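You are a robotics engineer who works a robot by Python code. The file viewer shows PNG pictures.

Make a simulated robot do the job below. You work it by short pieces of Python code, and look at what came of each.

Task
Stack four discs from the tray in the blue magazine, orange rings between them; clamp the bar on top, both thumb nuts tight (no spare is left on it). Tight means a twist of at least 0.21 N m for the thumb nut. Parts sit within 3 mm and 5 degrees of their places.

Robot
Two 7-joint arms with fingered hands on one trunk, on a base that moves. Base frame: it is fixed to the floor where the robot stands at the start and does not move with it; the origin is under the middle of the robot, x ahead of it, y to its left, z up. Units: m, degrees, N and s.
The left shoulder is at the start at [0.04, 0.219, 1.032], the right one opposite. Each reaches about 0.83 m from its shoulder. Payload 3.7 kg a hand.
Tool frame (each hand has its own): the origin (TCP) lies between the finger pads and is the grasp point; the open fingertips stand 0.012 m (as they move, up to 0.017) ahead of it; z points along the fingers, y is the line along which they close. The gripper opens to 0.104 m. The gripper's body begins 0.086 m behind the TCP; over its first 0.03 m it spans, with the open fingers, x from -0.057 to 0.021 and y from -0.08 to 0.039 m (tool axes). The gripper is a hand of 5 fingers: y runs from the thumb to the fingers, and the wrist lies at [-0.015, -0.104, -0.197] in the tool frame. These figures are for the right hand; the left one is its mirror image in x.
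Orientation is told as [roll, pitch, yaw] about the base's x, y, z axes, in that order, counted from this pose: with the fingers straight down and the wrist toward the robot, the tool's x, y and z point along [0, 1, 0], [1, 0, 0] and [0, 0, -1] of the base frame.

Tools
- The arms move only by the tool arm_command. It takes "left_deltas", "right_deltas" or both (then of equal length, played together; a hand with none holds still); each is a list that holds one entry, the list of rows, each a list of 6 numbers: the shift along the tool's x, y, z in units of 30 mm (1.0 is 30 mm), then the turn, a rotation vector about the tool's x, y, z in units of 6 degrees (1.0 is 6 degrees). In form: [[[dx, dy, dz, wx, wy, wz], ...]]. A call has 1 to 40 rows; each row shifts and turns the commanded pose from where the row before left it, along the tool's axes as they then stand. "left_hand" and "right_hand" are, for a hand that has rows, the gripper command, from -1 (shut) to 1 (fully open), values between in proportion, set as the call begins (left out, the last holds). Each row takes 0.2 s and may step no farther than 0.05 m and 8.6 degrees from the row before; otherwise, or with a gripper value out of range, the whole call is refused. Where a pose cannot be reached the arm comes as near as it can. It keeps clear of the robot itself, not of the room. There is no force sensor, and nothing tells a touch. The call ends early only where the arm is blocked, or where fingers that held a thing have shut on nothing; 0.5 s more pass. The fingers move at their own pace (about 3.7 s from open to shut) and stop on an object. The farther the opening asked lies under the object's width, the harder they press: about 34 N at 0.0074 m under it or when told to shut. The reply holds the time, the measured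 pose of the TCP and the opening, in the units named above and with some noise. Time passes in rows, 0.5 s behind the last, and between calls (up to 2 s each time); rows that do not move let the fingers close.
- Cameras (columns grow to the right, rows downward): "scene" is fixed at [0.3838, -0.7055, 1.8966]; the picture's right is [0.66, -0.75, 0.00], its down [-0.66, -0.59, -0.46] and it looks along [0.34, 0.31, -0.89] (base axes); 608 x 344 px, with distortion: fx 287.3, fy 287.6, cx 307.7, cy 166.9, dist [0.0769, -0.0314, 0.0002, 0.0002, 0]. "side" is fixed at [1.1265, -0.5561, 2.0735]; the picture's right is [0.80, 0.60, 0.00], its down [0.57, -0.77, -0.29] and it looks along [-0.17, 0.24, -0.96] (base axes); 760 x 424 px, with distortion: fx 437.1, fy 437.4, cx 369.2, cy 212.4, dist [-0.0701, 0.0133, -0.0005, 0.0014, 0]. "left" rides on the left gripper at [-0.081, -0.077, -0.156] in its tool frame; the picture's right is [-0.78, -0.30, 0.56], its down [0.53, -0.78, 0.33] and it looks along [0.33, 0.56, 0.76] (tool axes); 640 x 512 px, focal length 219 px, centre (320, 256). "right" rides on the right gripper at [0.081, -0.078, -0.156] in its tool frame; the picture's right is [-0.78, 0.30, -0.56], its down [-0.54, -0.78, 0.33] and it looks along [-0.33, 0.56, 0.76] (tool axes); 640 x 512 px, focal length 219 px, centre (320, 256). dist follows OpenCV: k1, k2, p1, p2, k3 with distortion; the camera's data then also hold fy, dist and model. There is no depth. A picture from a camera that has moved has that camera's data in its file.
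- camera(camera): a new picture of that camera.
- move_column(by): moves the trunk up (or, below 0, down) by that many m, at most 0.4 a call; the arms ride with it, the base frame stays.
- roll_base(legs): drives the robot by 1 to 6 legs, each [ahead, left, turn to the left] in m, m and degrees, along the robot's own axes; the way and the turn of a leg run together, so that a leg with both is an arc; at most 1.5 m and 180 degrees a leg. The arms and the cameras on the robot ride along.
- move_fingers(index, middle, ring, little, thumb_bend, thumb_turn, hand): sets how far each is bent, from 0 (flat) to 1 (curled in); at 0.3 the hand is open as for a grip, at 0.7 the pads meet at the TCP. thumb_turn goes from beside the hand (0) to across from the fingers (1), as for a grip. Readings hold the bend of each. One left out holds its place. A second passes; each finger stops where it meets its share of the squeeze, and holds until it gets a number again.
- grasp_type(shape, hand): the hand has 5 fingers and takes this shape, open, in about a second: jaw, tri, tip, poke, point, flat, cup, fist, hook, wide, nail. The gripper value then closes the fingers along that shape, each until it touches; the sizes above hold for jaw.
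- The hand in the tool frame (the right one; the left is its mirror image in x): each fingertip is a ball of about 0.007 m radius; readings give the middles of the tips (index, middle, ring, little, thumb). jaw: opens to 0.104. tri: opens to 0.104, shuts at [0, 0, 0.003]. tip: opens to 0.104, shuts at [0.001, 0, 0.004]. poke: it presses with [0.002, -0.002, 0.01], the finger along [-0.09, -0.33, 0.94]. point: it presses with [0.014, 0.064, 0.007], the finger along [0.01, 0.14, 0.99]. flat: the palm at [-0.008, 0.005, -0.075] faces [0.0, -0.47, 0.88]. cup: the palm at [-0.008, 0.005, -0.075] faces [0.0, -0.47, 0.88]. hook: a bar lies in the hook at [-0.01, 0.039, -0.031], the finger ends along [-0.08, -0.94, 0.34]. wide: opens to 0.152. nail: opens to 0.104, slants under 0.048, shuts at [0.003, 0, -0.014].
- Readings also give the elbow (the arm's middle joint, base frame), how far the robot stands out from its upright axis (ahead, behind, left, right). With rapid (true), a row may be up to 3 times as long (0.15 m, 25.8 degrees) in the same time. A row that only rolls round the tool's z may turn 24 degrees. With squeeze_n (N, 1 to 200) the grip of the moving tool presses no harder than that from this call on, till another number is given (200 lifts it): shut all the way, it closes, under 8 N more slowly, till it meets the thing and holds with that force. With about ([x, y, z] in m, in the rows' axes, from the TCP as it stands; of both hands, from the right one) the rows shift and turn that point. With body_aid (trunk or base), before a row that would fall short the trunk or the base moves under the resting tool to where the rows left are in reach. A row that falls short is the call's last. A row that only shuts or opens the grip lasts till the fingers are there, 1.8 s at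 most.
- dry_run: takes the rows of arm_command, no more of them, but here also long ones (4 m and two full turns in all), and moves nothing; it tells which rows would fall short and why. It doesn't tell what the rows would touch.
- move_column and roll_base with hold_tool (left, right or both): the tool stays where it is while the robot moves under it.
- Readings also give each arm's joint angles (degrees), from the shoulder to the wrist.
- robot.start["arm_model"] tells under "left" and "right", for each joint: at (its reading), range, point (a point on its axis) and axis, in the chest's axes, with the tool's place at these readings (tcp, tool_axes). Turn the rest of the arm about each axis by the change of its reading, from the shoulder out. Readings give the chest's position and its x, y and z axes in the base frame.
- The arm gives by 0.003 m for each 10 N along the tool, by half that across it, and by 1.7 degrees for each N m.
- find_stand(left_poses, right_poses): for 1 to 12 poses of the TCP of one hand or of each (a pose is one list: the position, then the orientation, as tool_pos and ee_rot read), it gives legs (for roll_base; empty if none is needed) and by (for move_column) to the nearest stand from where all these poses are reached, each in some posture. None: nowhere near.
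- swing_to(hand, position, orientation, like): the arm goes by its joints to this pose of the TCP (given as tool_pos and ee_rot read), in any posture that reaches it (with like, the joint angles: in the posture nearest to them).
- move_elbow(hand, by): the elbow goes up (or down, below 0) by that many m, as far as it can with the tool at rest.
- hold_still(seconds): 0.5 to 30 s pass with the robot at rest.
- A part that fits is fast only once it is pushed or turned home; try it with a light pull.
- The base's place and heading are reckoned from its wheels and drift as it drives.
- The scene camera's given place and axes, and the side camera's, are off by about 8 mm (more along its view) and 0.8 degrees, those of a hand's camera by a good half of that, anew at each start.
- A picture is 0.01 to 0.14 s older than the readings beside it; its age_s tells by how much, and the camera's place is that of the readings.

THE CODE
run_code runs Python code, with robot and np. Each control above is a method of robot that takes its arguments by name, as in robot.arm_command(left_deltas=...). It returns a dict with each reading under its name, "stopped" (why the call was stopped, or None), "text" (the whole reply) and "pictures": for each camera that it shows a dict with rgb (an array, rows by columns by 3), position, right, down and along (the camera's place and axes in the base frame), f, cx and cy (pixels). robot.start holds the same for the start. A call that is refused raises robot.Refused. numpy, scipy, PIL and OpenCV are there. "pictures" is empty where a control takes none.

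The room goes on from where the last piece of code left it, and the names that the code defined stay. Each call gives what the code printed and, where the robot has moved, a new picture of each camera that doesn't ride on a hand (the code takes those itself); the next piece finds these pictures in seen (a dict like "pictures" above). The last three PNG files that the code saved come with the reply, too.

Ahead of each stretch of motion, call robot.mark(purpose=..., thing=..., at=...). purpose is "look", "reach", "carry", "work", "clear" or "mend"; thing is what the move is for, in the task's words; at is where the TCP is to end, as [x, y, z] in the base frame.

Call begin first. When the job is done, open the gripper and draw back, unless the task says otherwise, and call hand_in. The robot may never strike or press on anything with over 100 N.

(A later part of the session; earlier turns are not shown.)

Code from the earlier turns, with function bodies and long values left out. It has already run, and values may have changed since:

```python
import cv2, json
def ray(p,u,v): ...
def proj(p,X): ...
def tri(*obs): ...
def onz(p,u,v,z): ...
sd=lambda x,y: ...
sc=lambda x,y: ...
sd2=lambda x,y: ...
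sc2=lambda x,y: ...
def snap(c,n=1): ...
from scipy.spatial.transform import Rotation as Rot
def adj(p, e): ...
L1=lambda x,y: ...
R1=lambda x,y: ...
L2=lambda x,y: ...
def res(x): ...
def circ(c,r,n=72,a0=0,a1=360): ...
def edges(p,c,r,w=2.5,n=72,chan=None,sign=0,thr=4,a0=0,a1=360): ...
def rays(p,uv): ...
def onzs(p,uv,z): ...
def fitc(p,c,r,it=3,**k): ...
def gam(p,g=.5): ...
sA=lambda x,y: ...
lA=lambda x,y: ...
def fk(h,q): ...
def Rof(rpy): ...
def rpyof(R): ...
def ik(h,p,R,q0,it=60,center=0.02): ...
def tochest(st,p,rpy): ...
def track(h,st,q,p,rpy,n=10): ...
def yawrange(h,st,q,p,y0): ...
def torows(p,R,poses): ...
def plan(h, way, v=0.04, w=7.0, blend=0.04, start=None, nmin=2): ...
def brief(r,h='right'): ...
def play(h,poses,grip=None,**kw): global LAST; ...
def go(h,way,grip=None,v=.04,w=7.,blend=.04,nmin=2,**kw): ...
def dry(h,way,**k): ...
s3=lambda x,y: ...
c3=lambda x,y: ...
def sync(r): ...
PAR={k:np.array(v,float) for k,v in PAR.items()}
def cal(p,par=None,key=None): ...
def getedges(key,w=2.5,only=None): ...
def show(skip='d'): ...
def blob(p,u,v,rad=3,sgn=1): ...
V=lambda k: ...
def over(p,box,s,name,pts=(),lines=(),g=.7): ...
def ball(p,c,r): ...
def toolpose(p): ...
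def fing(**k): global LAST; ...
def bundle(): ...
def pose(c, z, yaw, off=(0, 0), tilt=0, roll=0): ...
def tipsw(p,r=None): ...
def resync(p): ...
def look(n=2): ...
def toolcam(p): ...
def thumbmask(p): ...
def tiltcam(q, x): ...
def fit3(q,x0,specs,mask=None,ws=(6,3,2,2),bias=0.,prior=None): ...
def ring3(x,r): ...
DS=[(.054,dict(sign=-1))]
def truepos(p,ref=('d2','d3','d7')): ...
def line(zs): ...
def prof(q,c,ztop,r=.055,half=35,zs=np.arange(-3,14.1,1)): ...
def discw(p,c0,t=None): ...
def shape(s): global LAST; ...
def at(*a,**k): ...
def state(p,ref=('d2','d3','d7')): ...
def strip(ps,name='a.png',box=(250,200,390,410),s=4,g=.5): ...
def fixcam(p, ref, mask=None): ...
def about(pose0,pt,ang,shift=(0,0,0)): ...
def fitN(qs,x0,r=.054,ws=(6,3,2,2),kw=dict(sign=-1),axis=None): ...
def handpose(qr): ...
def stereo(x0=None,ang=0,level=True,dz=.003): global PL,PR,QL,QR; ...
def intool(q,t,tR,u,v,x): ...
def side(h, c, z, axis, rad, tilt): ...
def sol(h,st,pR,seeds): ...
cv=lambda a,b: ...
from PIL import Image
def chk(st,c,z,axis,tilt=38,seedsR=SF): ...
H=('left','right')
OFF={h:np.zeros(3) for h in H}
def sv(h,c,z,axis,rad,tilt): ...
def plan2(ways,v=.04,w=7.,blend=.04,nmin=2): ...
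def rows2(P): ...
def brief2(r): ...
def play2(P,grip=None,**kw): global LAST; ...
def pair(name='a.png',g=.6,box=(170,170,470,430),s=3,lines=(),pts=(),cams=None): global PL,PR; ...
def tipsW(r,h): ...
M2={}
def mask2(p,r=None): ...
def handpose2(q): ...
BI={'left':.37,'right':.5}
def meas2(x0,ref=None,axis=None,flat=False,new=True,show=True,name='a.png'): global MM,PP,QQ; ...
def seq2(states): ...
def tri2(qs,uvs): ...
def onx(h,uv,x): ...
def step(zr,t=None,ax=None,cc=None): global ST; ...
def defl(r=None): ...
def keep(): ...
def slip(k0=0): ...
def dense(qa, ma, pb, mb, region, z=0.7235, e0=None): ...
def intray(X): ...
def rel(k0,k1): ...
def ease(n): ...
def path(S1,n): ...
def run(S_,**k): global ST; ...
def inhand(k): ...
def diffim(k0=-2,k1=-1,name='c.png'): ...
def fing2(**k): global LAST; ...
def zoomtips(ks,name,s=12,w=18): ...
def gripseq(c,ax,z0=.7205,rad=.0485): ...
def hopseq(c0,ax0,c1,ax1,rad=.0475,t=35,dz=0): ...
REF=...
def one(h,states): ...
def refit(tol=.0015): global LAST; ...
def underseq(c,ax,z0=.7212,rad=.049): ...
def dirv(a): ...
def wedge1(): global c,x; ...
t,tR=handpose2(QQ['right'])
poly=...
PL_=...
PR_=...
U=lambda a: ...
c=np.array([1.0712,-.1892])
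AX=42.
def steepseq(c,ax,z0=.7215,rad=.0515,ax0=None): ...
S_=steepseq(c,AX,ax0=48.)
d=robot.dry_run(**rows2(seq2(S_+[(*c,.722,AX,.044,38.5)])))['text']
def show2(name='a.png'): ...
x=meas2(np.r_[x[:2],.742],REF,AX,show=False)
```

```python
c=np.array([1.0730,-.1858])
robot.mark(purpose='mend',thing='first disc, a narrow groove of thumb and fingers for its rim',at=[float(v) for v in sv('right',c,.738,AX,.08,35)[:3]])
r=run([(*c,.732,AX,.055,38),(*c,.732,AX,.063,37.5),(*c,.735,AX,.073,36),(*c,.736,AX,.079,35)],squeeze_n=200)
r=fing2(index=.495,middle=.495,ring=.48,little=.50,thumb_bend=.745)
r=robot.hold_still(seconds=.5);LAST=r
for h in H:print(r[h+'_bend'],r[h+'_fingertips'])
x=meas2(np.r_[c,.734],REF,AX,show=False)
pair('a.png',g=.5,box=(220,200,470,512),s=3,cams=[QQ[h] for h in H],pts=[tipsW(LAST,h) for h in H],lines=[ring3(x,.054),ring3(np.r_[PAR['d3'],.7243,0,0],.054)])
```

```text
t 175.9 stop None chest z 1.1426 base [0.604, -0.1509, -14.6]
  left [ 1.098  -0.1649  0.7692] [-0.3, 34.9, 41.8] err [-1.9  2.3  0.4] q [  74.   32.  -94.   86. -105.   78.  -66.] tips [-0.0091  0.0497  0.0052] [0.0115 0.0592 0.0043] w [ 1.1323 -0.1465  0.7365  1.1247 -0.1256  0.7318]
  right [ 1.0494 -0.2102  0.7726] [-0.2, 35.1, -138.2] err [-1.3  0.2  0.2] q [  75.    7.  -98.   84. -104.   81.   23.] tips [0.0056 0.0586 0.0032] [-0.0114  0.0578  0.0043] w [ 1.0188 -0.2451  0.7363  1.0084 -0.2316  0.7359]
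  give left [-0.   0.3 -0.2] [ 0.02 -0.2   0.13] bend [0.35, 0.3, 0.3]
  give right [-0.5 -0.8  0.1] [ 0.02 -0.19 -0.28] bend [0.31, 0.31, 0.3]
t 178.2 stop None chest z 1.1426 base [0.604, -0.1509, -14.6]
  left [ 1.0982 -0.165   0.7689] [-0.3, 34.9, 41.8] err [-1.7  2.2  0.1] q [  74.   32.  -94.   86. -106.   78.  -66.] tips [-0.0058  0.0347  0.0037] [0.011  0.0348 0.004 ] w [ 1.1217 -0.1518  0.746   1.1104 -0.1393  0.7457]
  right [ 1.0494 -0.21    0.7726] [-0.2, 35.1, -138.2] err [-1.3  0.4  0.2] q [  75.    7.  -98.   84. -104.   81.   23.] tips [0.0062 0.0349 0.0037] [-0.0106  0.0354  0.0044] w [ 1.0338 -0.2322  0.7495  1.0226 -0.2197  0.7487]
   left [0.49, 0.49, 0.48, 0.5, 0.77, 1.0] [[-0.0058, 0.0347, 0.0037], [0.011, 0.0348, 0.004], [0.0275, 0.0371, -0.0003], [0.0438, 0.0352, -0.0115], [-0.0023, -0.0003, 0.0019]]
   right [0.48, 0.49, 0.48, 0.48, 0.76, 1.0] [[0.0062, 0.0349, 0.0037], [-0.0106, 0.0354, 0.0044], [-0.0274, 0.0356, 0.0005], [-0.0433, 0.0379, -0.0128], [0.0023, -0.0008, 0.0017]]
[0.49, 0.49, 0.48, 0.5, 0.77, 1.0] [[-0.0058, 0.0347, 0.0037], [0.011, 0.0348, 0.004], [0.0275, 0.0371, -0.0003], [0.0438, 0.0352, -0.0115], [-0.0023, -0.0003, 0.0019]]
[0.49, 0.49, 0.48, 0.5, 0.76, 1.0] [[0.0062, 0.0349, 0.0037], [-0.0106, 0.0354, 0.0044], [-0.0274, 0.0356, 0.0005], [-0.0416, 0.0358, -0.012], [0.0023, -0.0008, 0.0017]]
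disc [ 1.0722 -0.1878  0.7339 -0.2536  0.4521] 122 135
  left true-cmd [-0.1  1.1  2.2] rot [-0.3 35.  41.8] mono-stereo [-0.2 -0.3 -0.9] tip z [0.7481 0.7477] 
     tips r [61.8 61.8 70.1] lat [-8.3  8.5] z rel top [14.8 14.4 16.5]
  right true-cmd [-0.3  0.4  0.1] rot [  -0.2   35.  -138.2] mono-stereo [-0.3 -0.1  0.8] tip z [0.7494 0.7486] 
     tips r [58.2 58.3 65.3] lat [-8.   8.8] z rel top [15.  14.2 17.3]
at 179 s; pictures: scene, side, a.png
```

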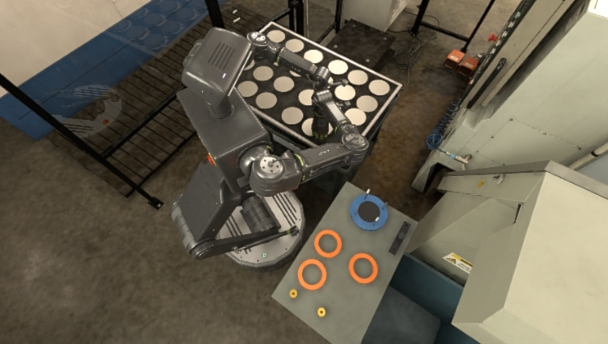

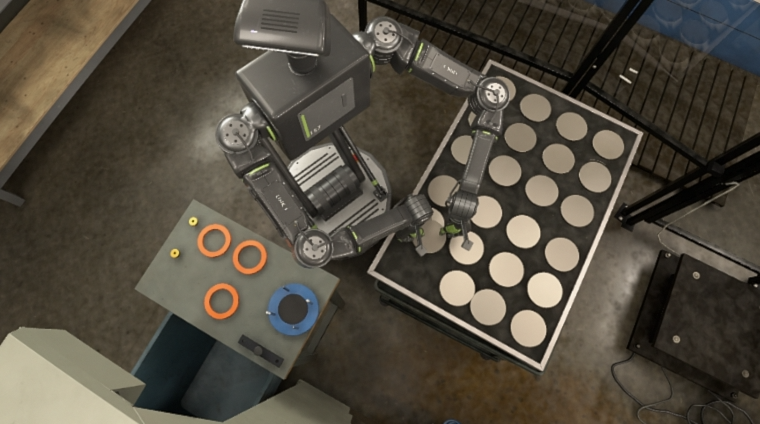

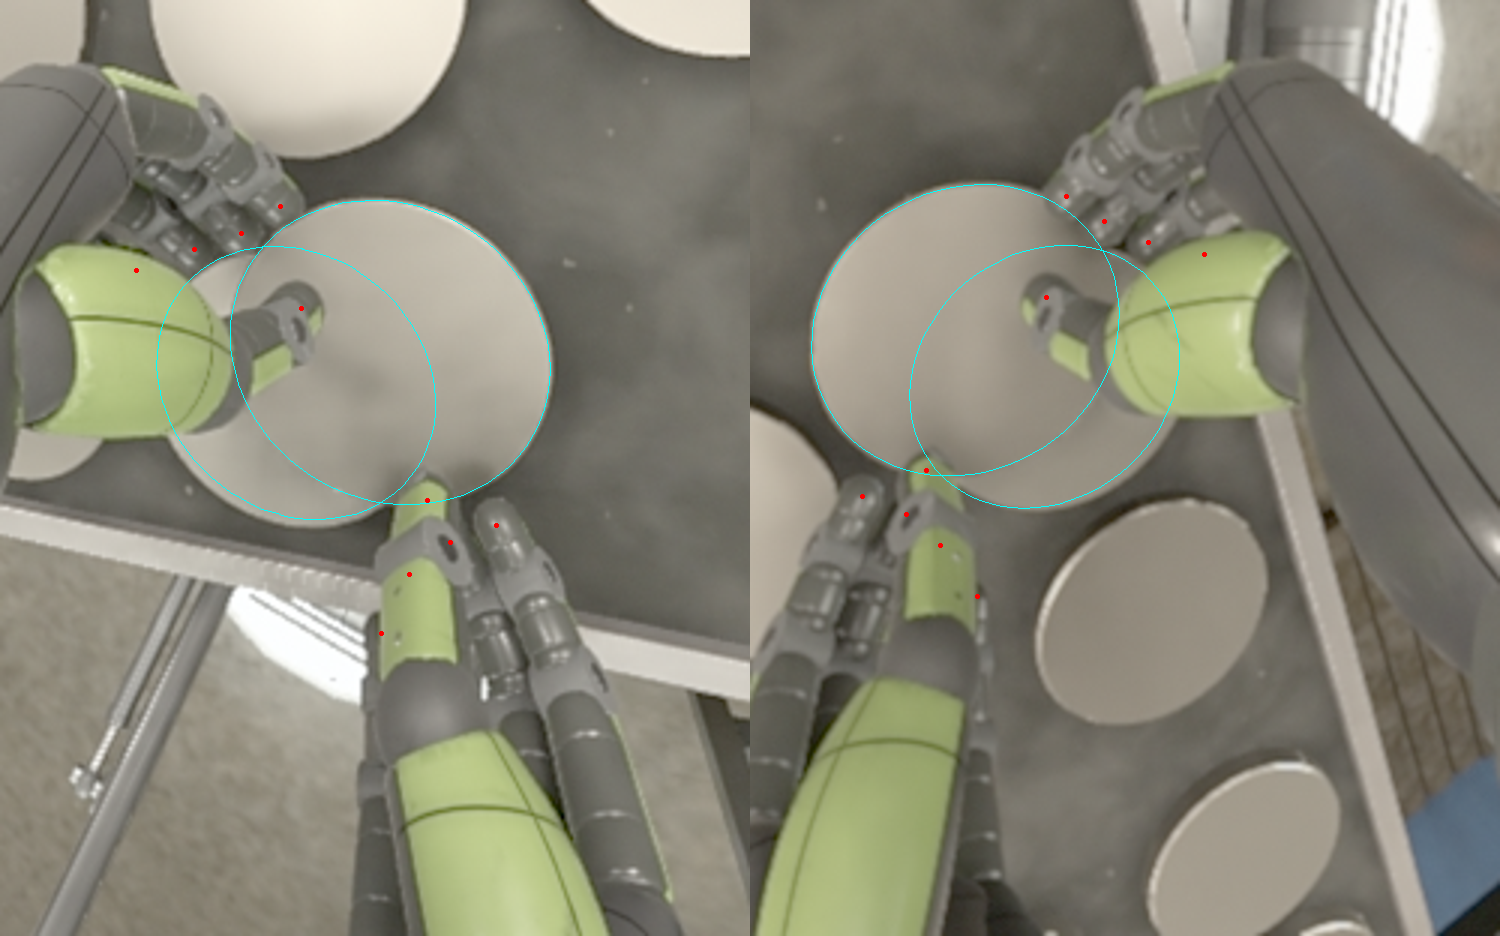

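```python
TIP={'right':np.array([-.0024,.0351,.004]),'left':np.array([.0026,.0348,.0039])}
PL_=np.array([(0,85),(50,60),(110,62),(215,95),(280,155),(303,200),(295,222),(255,255),(205,270),(230,315),(290,280),(315,283),(326,310),(312,360),(262,395),(215,432),(100,445),(10,442)])/3+[220,200]
PR_=np.array([(750,175),(540,58),(470,60),(380,88),(320,140),(292,190),(305,215),(345,243),(395,262),(360,305),(310,272),(285,272),(270,298),(285,345),(340,385),(400,420),(550,422)])/3+[220,200]
for h,pp,rest in(('left',PL_,[(203,400),(177,512),(0,512),(0,323),(80,323)]),('right',PR_,[(415,345),(440,400),(466,512),(640,512),(640,310),(530,310)])):
    m=np.zeros((512,640),np.uint8);cv2.fillPoly(m,[np.vstack([pp,rest]).round().astype(np.int32)],1);M2[h]=cv2.dilate(m,np.ones((5,5),np.uint8))
OFF['left'][2]=-.0032
c=np.array([1.0722,-.1878])
def grooveseq(c,ax,z0=.7208,rad=.047):
    return [(*c,z0+dz,ax,rd,t) for dz,rd,t in[(.022,.0625,35),(.013,.0635,34.7),(.005,.0625,34.3),(.001,.061,34),(0,.0585,34),(-.0003,.055,34.3),(0,(rad+.055)/2,34.8),(.0005,rad,35.2)]]
robot.mark(purpose='reach',thing='first disc, under its overhanging edge',at=[float(v) for v in sv('right',c,.721,AX,.056,34)[:3]])
r=run(grooveseq(c,AX));x=meas2(np.r_[x[:2],.736],REF,AX,show=False);keep();inhand(-1);show2()
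```

```text
t 180.8 stop None chest z 1.1426 base [0.6041, -0.1508, -14.6]
  left [ 1.095  -0.1685  0.744 ] [-0.2, 33.7, 42.4] err [5.1 8.7 2.7] q [  72.   30.  -95.   84. -108.   76.  -65.] tips [-0.0065  0.0349  0.0043] [0.011  0.0345 0.004 ] w [ 1.1191 -0.1553  0.7211  1.1071 -0.1425  0.7215]
  right [ 1.057  -0.2064  0.744 ] [-0.1, 34.7, -138.1] err [-2.  -2.7 -0.8] q [  72.    5.  -99.   79. -105.   78.   21.] tips [0.0062 0.0349 0.0037] [-0.0082  0.0296  0.0033] w [ 1.0414 -0.2288  0.7211  1.0348 -0.2153  0.7244]
  give left [ 8.3 -1.1  1.1] [ 0.06 -1.73  0.53] bend [0.49, 0.49, 0.48]
  give right [-3.5 -1.2 -0.3] [-0.02  0.3  -0.49] bend [0.49, 0.52, 0.47]
disc [ 1.0713 -0.1894  0.7397  1.2449  8.6555] 87 88
  left true-cmd [6.1 6.8 3.8] rot [-0.1 33.7 42.3] mono-stereo [-0.3 -0.2 -1.3] tip z [0.7222 0.7227] 
     tips r [60.  59.3 67.5] lat [-10.4   7. ] z rel top [-10.7 -12.3 -11.7]
  right true-cmd [-2.4 -1.9 -0.5] rot [  -0.1   34.5 -138.3] mono-stereo [-0.2 -0.2  1. ] tip z [0.7214 0.7248] 
     tips r [47.7 42.8 54.5] lat [-10.5   4.2] z rel top [-21.9 -19.8 -25.3]
  in left [  2.6 -22.8  21.7] -6.8 [0.0275, 0.0371, -0.0003] [-0.0023, -0.0003, 0.0019]
  in right [ -2.2 -15.4  16.1] 6.6 [-0.028, 0.0368, 0.0014] [0.0017, -0.0008, 0.0002]
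at 181 s; pictures: scene, side, a.png
```

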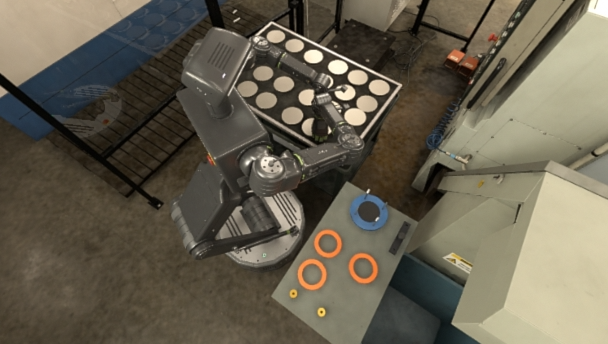

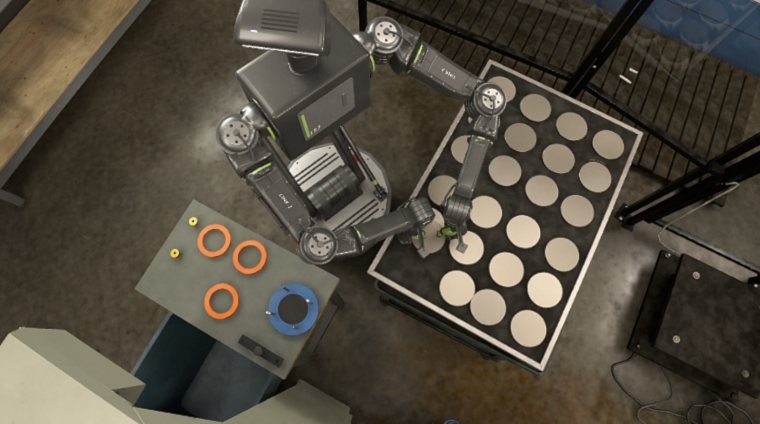

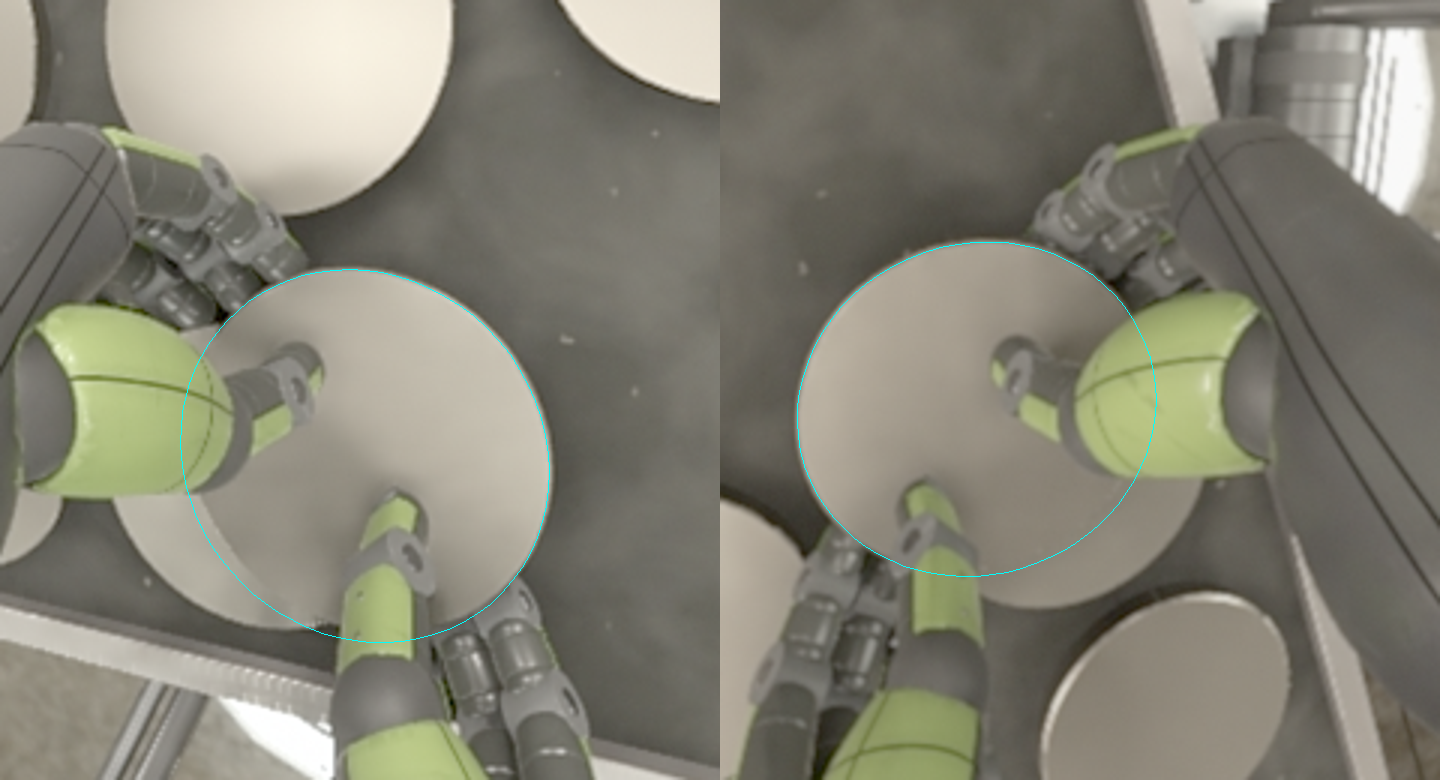

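```python
OFF['left'][2]=-.0018
r=run([(*c,z,AX,rd,t) for z,rd,t in[(.7216,.0455,35.3),(.7225,.0435,35.5),(.7245,.0425,35.6),(.728,.042,35.7),(.732,.042,35.7),(.734,.042,35.7)]])
x=meas2(np.r_[x[:2],.749],REF,AX,show=False);keep();inhand(-1);show2()
```

```text
t 182.5 stop None chest z 1.1426 base [0.604, -0.1509, -14.6]
  left [ 1.0886 -0.1744  0.7549] [0.0, 35.5, 41.8] err [ 2.3  6.  -0.8] q [  72.   30.  -94.   86. -106.   77.  -65.] tips [-0.0014  0.0381  0.004 ] [0.0137 0.036  0.0039] w [ 1.1109 -0.1563  0.7295  1.0996 -0.1462  0.7308]
  right [ 1.061  -0.2018  0.7583] [-0.2, 35.8, -138.1] err [-1.5 -1.3  0.6] q [  73.    5.  -98.   80. -105.   79.   21.] tips [0.0084 0.031  0.0052] [-0.0112  0.0347  0.0037] w [ 1.0502 -0.2228  0.7359  1.0342 -0.2108  0.735 ]
  give left [ 2.9  1.2 -2. ] [ 0.25 -0.39 -0.12] bend [0.46, 0.48, 0.5]
  give right [-2.9 -1.5 -0.1] [ 0.   -0.13 -0.31] bend [0.51, 0.49, 0.53]
disc [ 1.0676 -0.1899  0.7628 -0.6938 24.4911] 68 101
  left true-cmd [1.9 4.3 1.1] rot [ 0.  35.5 41.8] mono-stereo [-0.2 -0.2 -0.7] tip z [0.7314 0.7327] 
     tips r [61.2 59.  61.3] lat [-11.    3.8] z rel top [-10.4 -13.7 -14.3]
  right true-cmd [-1.6 -1.3 -0.5] rot [  -0.2   35.7 -138.1] mono-stereo [ 0.5  2.4 -2.8] tip z [0.7349 0.734 ] 
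     tips r [32.9 27.7 30.8] lat [-21.3  -2.8] z rel top [-33.  -40.3 -38.9]
  in left [  3.5 -23.5   9.4] -15.5 [0.0263, 0.0346, 0.0013] [-0.0009, 0.0008, -0.0011]
  in right [ -4.4 -13.8   3.1] 15.4 [-0.0278, 0.0299, 0.0] [0.0027, -0.0042, 0.0014]
at 182 s; pictures: scene, side, a.png
```

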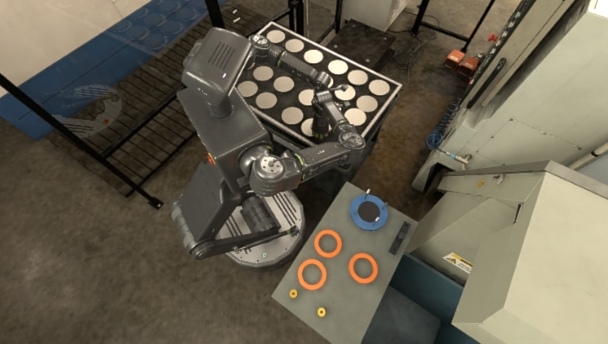

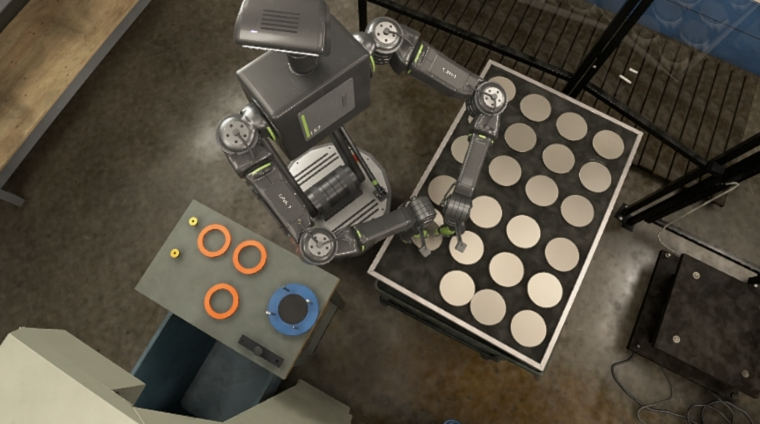

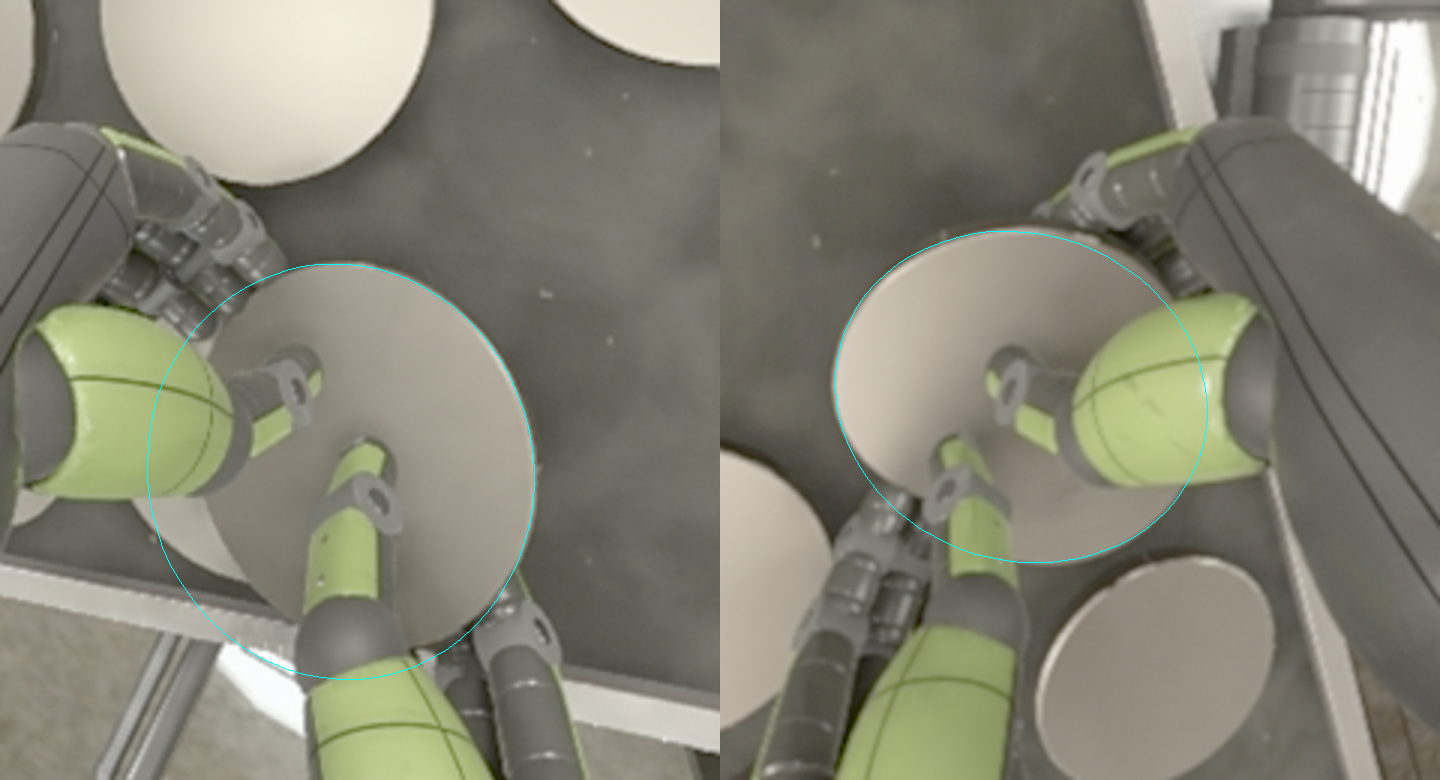

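```python
def fitbest(x0s,cams=None,ws=(6,3,2,2),**k):
    out=[fitN(cams or [(QQ[h],MM[h],BI[h]) for h in H],x0,ws=ws,**k) for x0 in x0s];out.sort(key=lambda a:-a[1])
    for o in out[:4]:print('   ',o)
    return out[0][0]
lat=dirv(AX+90)
x=fitbest([np.r_[c-dirv(AX)*s,z,lat*t] for s in(.002,.007) for z,t in((.742,11),(.745,14),(.748,17))])
pair('a.png',g=.5,box=(220,180,460,440),s=3,cams=[QQ[h] for h in H],lines=[ring3(x,.054),ring3(np.r_[PAR['d3'],.7243,0,0],.054)])
over(cal(snap('side',3)),(380,180,500,280),8,'b.png',[],[ring3(x,.054)],g=.6)
```

```text
(array([  1.0641,  -0.1917,   0.7519, -15.4332,  12.7604]), 67, 84)
    (array([  1.0641,  -0.1917,   0.7519, -15.4165,  12.7838]), 67, 84)
    (array([  1.0641,  -0.1917,   0.7519, -15.4076,  12.7457]), 67, 84)
    (array([  1.064 ,  -0.1917,   0.7519, -15.4231,  12.7537]), 67, 84)
at 182 s; pictures: a.png, b.png
```

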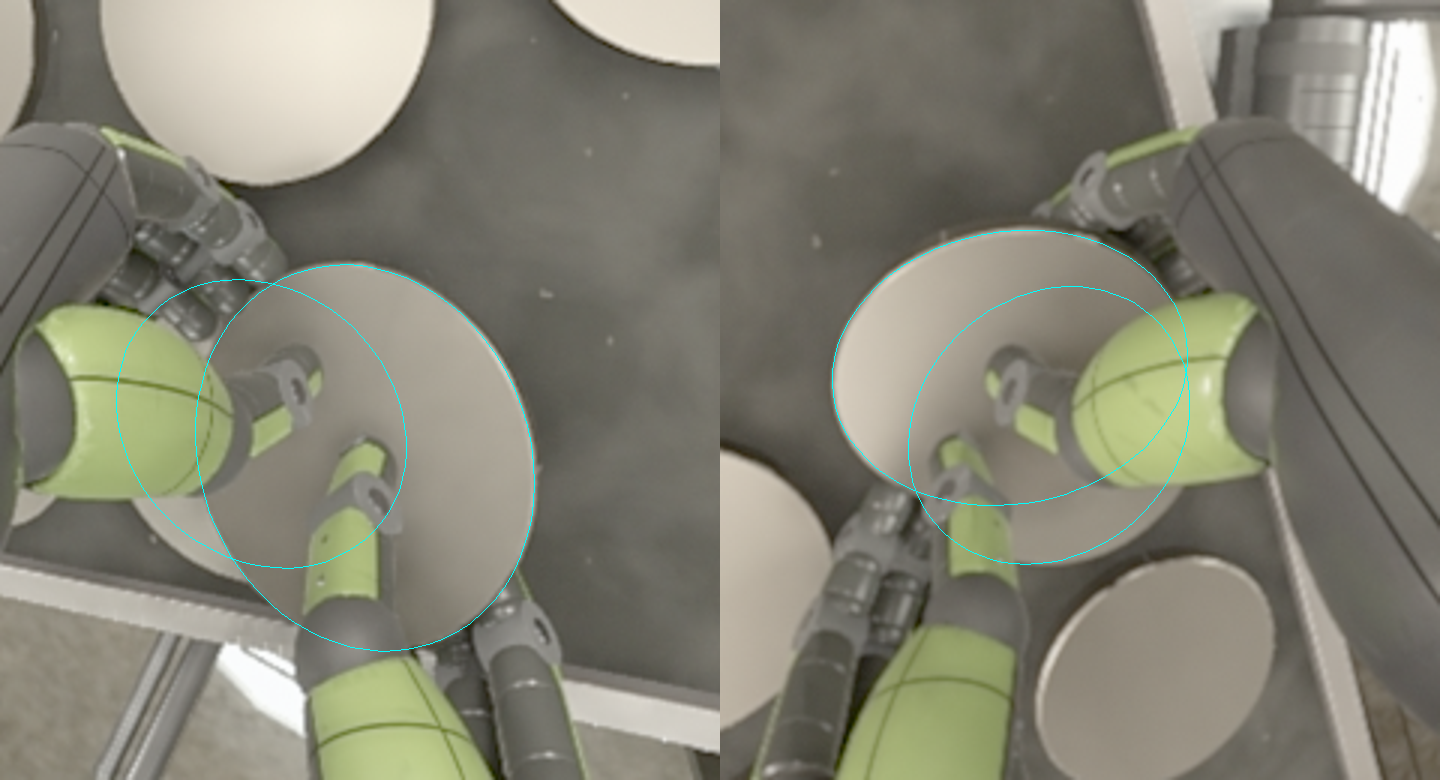

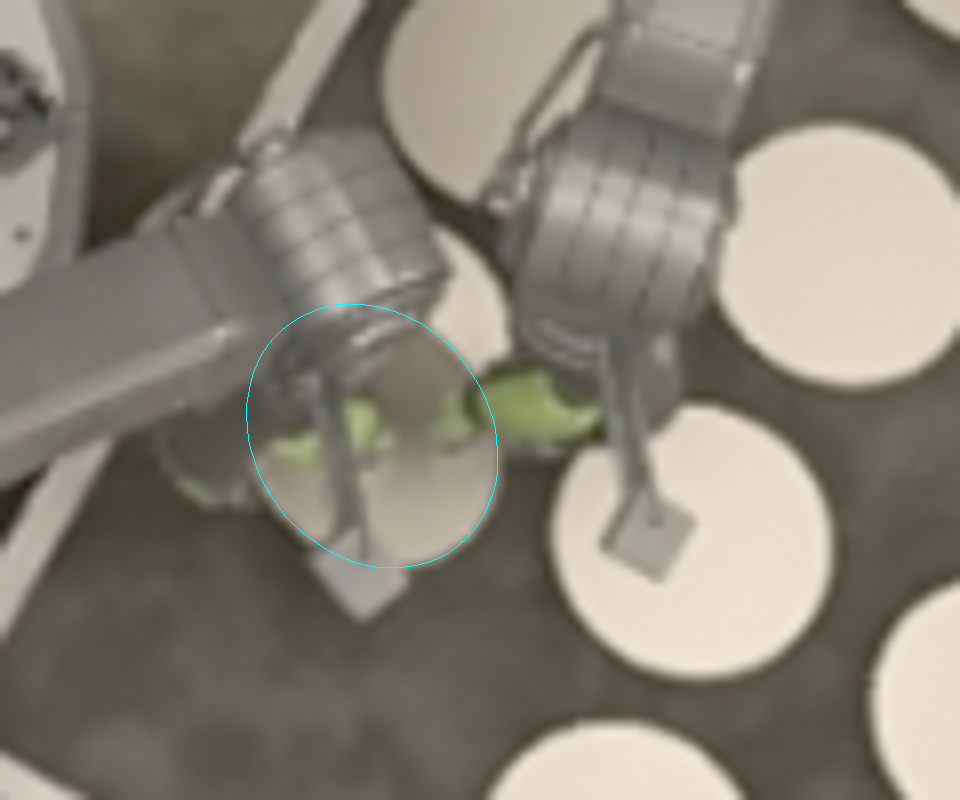

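```python
u=dirv(AX)
robot.mark(purpose='mend',thing='first disc, laid back; middle fingers set over its rim',at=[float(v) for v in sv('right',c,.74,AX,.07,35)[:3]])
r=run([(*(c-u*s),z,AX,rd,t) for s,z,rd,t in[(0,.731,.043,35.5),(0,.726,.045,35.3),(0,.723,.049,35),(.001,.7225,.054,35),(.002,.7225,.059,35),(.003,.7225,.063,35),(.003,.724,.066,35),(.003,.732,.068,35),(.003,.738,.068,35)]])
r=fing2(index=.545,middle=.745,ring=.55,little=.52,thumb_bend=.645)
r=robot.hold_still(seconds=.5);LAST=r
for h in H:print(r[h+'_bend'],r[h+'_fingertips'])
x=meas2(np.r_[c,.734],REF,AX,show=False)
pair('a.png',g=.5,box=(220,200,470,512),s=3,cams=[QQ[h] for h in H],pts=[tipsW(LAST,h) for h in H],lines=[ring3(x,.054),ring3(np.r_[PAR['d3'],.7243,0,0],.054)])
```

```text
t 184.7 stop None chest z 1.1426 base [0.604, -0.1509, -14.6]
  left [ 1.1021 -0.1629  0.759 ] [-0.2, 35.0, 42.1] err [-1.1  2.3 -0.4] q [  73.   31.  -94.   85. -106.   77.  -68.] tips [-0.0071  0.0338  0.0041] [0.0116 0.0331 0.0041] w [ 1.1257 -0.1512  0.7363  1.1127 -0.1377  0.7366]
  right [ 1.0417 -0.2196  0.7624] [-0.1, 34.9, -137.8] err [0.5 0.1 1. ] q [  74.    9.  -99.   86. -105.   80.   23.] tips [0.0037 0.0311 0.0043] [-0.0109  0.033   0.0042] w [ 1.0271 -0.2378  0.7411  1.0161 -0.2281  0.7401]
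  give left [-0.3 -0.3 -0.8] [ 0.12 -0.2   0.18] bend [0.49, 0.49, 0.45]
  give right [-0.4 -0.9 -0.2] [-0.06 -0.02 -0.01] bend [0.51, 0.49, 0.48]
t 186.8 stop None chest z 1.1426 base [0.604, -0.1509, -14.6]
  left [ 1.1021 -0.1629  0.7589] [-0.2, 35.0, 42.1] err [-1.1  2.3 -0.5] q [  73.   31.  -94.   85. -106.   77.  -68.] tips [-0.0063  0.0273  0.0046] [ 0.0102 -0.0016 -0.003 ] w [ 1.121  -0.1544  0.7395  1.0955 -0.1551  0.7622]
  right [ 1.0417 -0.2194  0.7622] [-0.1, 34.9, -137.8] err [0.5 0.3 0.8] q [  74.    9.  -99.   86. -105.   80.   23.] tips [0.0057 0.0281 0.0045] [-0.0096 -0.0002 -0.0038] w [ 1.0304 -0.2374  0.7424  1.0338 -0.2136  0.7654]
   left [0.54, 0.74, 0.55, 0.52, 0.65, 1.0] [[-0.0063, 0.0273, 0.0046], [0.0102, -0.0016, -0.003], [0.0273, 0.0266, 0.0005], [0.0423, 0.0329, -0.012], [0.0002, -0.0151, 0.0035]]
   right [0.54, 0.74, 0.55, 0.52, 0.64, 1.0] [[0.0057, 0.0281, 0.0045], [-0.0096, -0.0002, -0.0038], [-0.0275, 0.0268, -0.0008], [-0.0431, 0.0333, -0.0122], [-0.0002, -0.0155, 0.0031]]
[0.54, 0.74, 0.55, 0.52, 0.65, 1.0] [[-0.0063, 0.0273, 0.0046], [0.0102, -0.0016, -0.003], [0.0273, 0.0266, 0.0005], [0.0423, 0.0329, -0.012], [0.0002, -0.0151, 0.0035]]
[0.54, 0.74, 0.55, 0.52, 0.64, 1.0] [[0.0057, 0.0281, 0.0045], [-0.0099, -0.0017, -0.003], [-0.0275, 0.0268, -0.0008], [-0.0431, 0.0333, -0.0122], [-0.0002, -0.0155, 0.0031]]
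disc [ 1.0678 -0.1902  0.7341 -0.4279  0.6963] 118 139
  left true-cmd [0.1 1.2 1.6] rot [-0.  35.  42.1] mono-stereo [-0.  -0.1 -0.2] tip z [0.7415 0.7643] 
     tips r [64.4 44.3 69.1] lat [-10.6   6. ] z rel top [ 8.4 30.9 12.1]
  right true-cmd [0.4 0.7 0.2] rot [  -0.1   34.9 -137.9] mono-stereo [-0.1  0.2 -0.1] tip z [0.7418 0.765 ] 
     tips r [60.1 40.  65.9] lat [-9.6  6.1] z rel top [ 6.9 30.4 12. ]
at 187 s; pictures: scene, side, a.png
```

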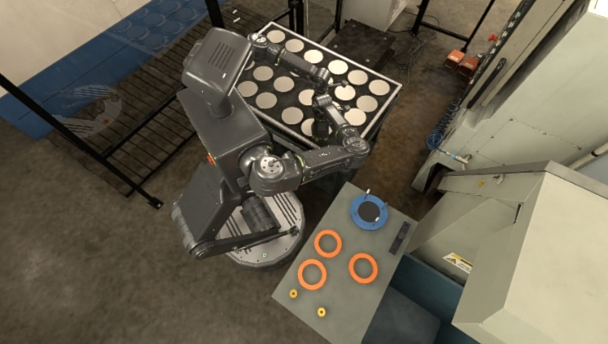

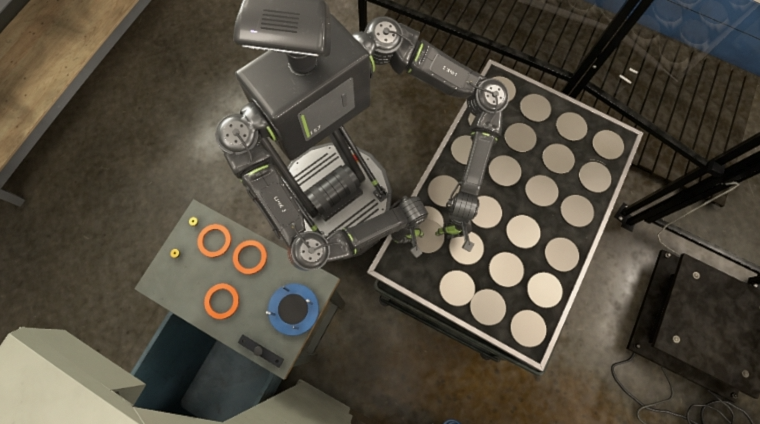

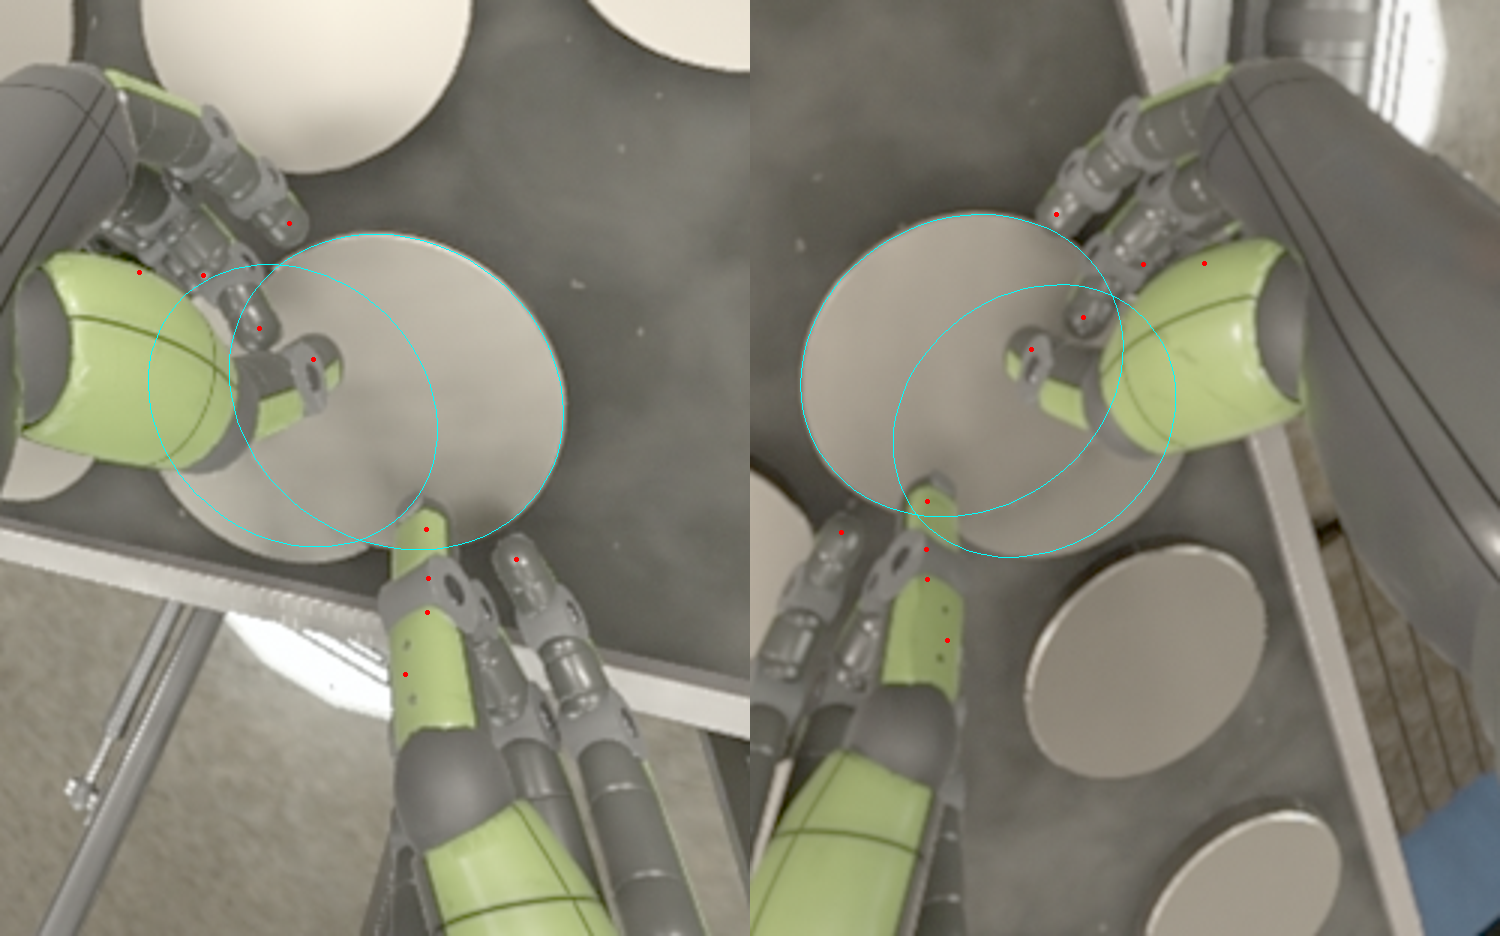

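```python
t,tR=handpose2(QQ['right']);J={}
for n,a,b in[('mdip',(485,605),(1103,250)),('mpip',(548,718),(1153,185)),('idip',(571,611),(1073,168)),('ipip',(628,720),(1122,117))]:
    X,e=tri2([QQ['left'],QQ['right']],[U(a),U(b)]);J[n]=tR.T@(X-t);print(n,J[n],e)
J['mtip']=np.array(LAST['right_fingertips'][1]);J['thumb']=np.array(LAST['right_fingertips'][4])
for tl in(33,38,43):
    s,k=np.sin(np.radians(tl)),np.cos(np.radians(tl))
    print(tl,{n:tuple(np.round(np.array([(p[1]-.0273)*k+((.0044 if n[0]=='i' else .0022)-p[2])*s,(.0273-p[1])*s+((.0044 if n[0]=='i' else .0022)-p[2])*k])*1e3,1).tolist()) for n,p in J.items()})
def coverM(h,xx):
    m=MM[h].copy();Rd=Rot.from_rotvec([xx[3],xx[4],0],degrees=True).as_matrix();X=ring3(xx,.056);X=np.vstack([X,X-Rd[:,2]*.0097])
    cv2.fillConvexPoly(m,cv2.convexHull(proj(QQ[h],X).round().astype(np.int32)),1);return m
for h in H:print(fit3(QQ[h],np.r_[PAR['d3']+[-.003,-.002],.7243,0,0],DS,coverM(h,x),bias=BI[h],prior=np.array([1,1,.0001,.01,.01])))
print(fit3(cal(snap('side',3)),np.r_[PAR['d3']+[-.003,-.002],.7243,0,0],[(.054,dict(sign=-1,a0=40,a1=150))],ws=(2,2),bias=.2,prior=np.array([1,1,.0001,.01,.01])))
```

```text
mdip [-0.0055  0.0189 -0.0078] [array([-1.2,  1. ]), array([-1.2, -0.9])]
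mpip [-0.0008  0.0303 -0.0329] [array([-0.6,  0.5]), array([-0.6, -0.4])]
idip [ 0.0137  0.0359 -0.0106] [array([-0.4,  0.3]), array([-0.3, -0.2])]
ipip [ 0.0164  0.0417 -0.0354] [array([-0.3,  0.2]), array([-0.3, -0.2])]
33 {'mdip': (-1.6, 12.9), 'mpip': (21.6, 27.8), 'idip': (15.4, 7.9), 'ipip': (33.8, 25.5), 'mtip': (-21.5, 20.2), 'thumb': (-36.4, 22.6)}
38 {'mdip': (-0.5, 13.0), 'mpip': (23.9, 25.8), 'idip': (16.1, 6.5), 'ipip': (35.9, 22.5), 'mtip': (-19.7, 22.0), 'thumb': (-34.3, 25.6)}
43 {'mdip': (0.7, 13.0), 'mpip': (26.1, 23.6), 'idip': (16.6, 5.1), 'ipip': (37.7, 19.2), 'mtip': (-17.7, 23.6), 'thumb': (-31.9, 28.5)}
(array([ 1.0402, -0.152 ,  0.7243,  0.0001, -0.0002]), 40, 43, 0.06)
(array([ 1.0397, -0.1516,  0.7243,  0.0001, -0.0001]), 40, 41, 0.09)
(array([ 1.0394, -0.1518,  0.7243,  0.    , -0.    ]), 108, 110, 0.04)
at 187 s; pictures: none, as the robot has not moved
```

```python
PAR['d3']=np.array([1.0398,-.1518])
r=fing2(index=.50,middle=.80,ring=.50,little=.47,thumb_bend=.67)
for h in H:print(r[h+'_bend'],r[h+'_fingertips'])
x=meas2(x,REF,AX,show=False)
pair('a.png',g=.45,box=(260,215,390,345),s=6,cams=[QQ[h] for h in H],pts=[tipsW(LAST,h) for h in H])
pair('b.png',g=.45,box=(320,350,450,480),s=6,cams=[QQ['left']],pts=[tipsW(LAST,h) for h in H])
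```

```text
t 189.1 stop None chest z 1.1426 base [0.604, -0.1509, -14.6]
  left [ 1.1021 -0.1629  0.7589] [-0.2, 35.0, 42.1] err [-1.1  2.3 -0.5] q [  73.   31.  -94.   85. -106.   77.  -68.] tips [-0.0061  0.0316  0.0033] [ 0.0095 -0.0089 -0.016 ] w [ 1.124  -0.1513  0.7381  1.0971 -0.1546  0.7771]
  right [ 1.0417 -0.2195  0.7622] [-0.1, 34.9, -137.8] err [0.5 0.2 0.8] q [  74.    9.  -99.   86. -105.   80.   23.] tips [0.006  0.0339 0.0044] [-0.0099 -0.008  -0.0161] w [ 1.027  -0.2409  0.7392  1.0331 -0.214   0.78  ]
   left [0.5, 0.8, 0.5, 0.47, 0.67, 1.0] [[-0.0061, 0.0316, 0.0033], [0.0095, -0.0089, -0.016], [0.0277, 0.0343, -0.0002], [0.0424, 0.0395, -0.0127], [-0.0012, -0.0117, 0.0028]]
   right [0.5, 0.8, 0.5, 0.47, 0.67, 1.0] [[0.006, 0.0339, 0.0044], [-0.0099, -0.008, -0.0161], [-0.0277, 0.0332, 0.0], [-0.0427, 0.0393, -0.0121], [-0.0004, -0.0126, 0.0028]]
[0.5, 0.8, 0.5, 0.47, 0.67, 1.0] [[-0.0061, 0.0316, 0.0033], [0.0095, -0.0089, -0.016], [0.0277, 0.0343, -0.0002], [0.0424, 0.0395, -0.0127], [-0.0012, -0.0117, 0.0028]]
[0.5, 0.8, 0.5, 0.47, 0.67, 1.0] [[0.006, 0.0339, 0.0044], [-0.0099, -0.008, -0.0161], [-0.0277, 0.0332, 0.0], [-0.0427, 0.0393, -0.0121], [-0.0004, -0.0126, 0.0028]]
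disc [ 1.0678 -0.1902  0.7343 -0.0047  0.9533] 134 146
  left true-cmd [0.1 1.2 1.6] rot [-0.  35.  42.1] mono-stereo [-0.1 -0.2 -0.5] tip z [0.7401 0.7791] 
     tips r [68.6 45.6 75.7] lat [-10.3   5.7] z rel top [ 6.8 45.3  7.7]
  right true-cmd [0.4 0.6 0.1] rot [  -0.1   34.8 -137.9] mono-stereo [-0.3 -0.   0.4] tip z [0.7386 0.7794] 
     tips r [64.8 42.4 70.3] lat [-9.9  6.4] z rel top [ 3.6 44.5  7.2]
at 189 s; pictures: scene, side, a.png, b.png
```

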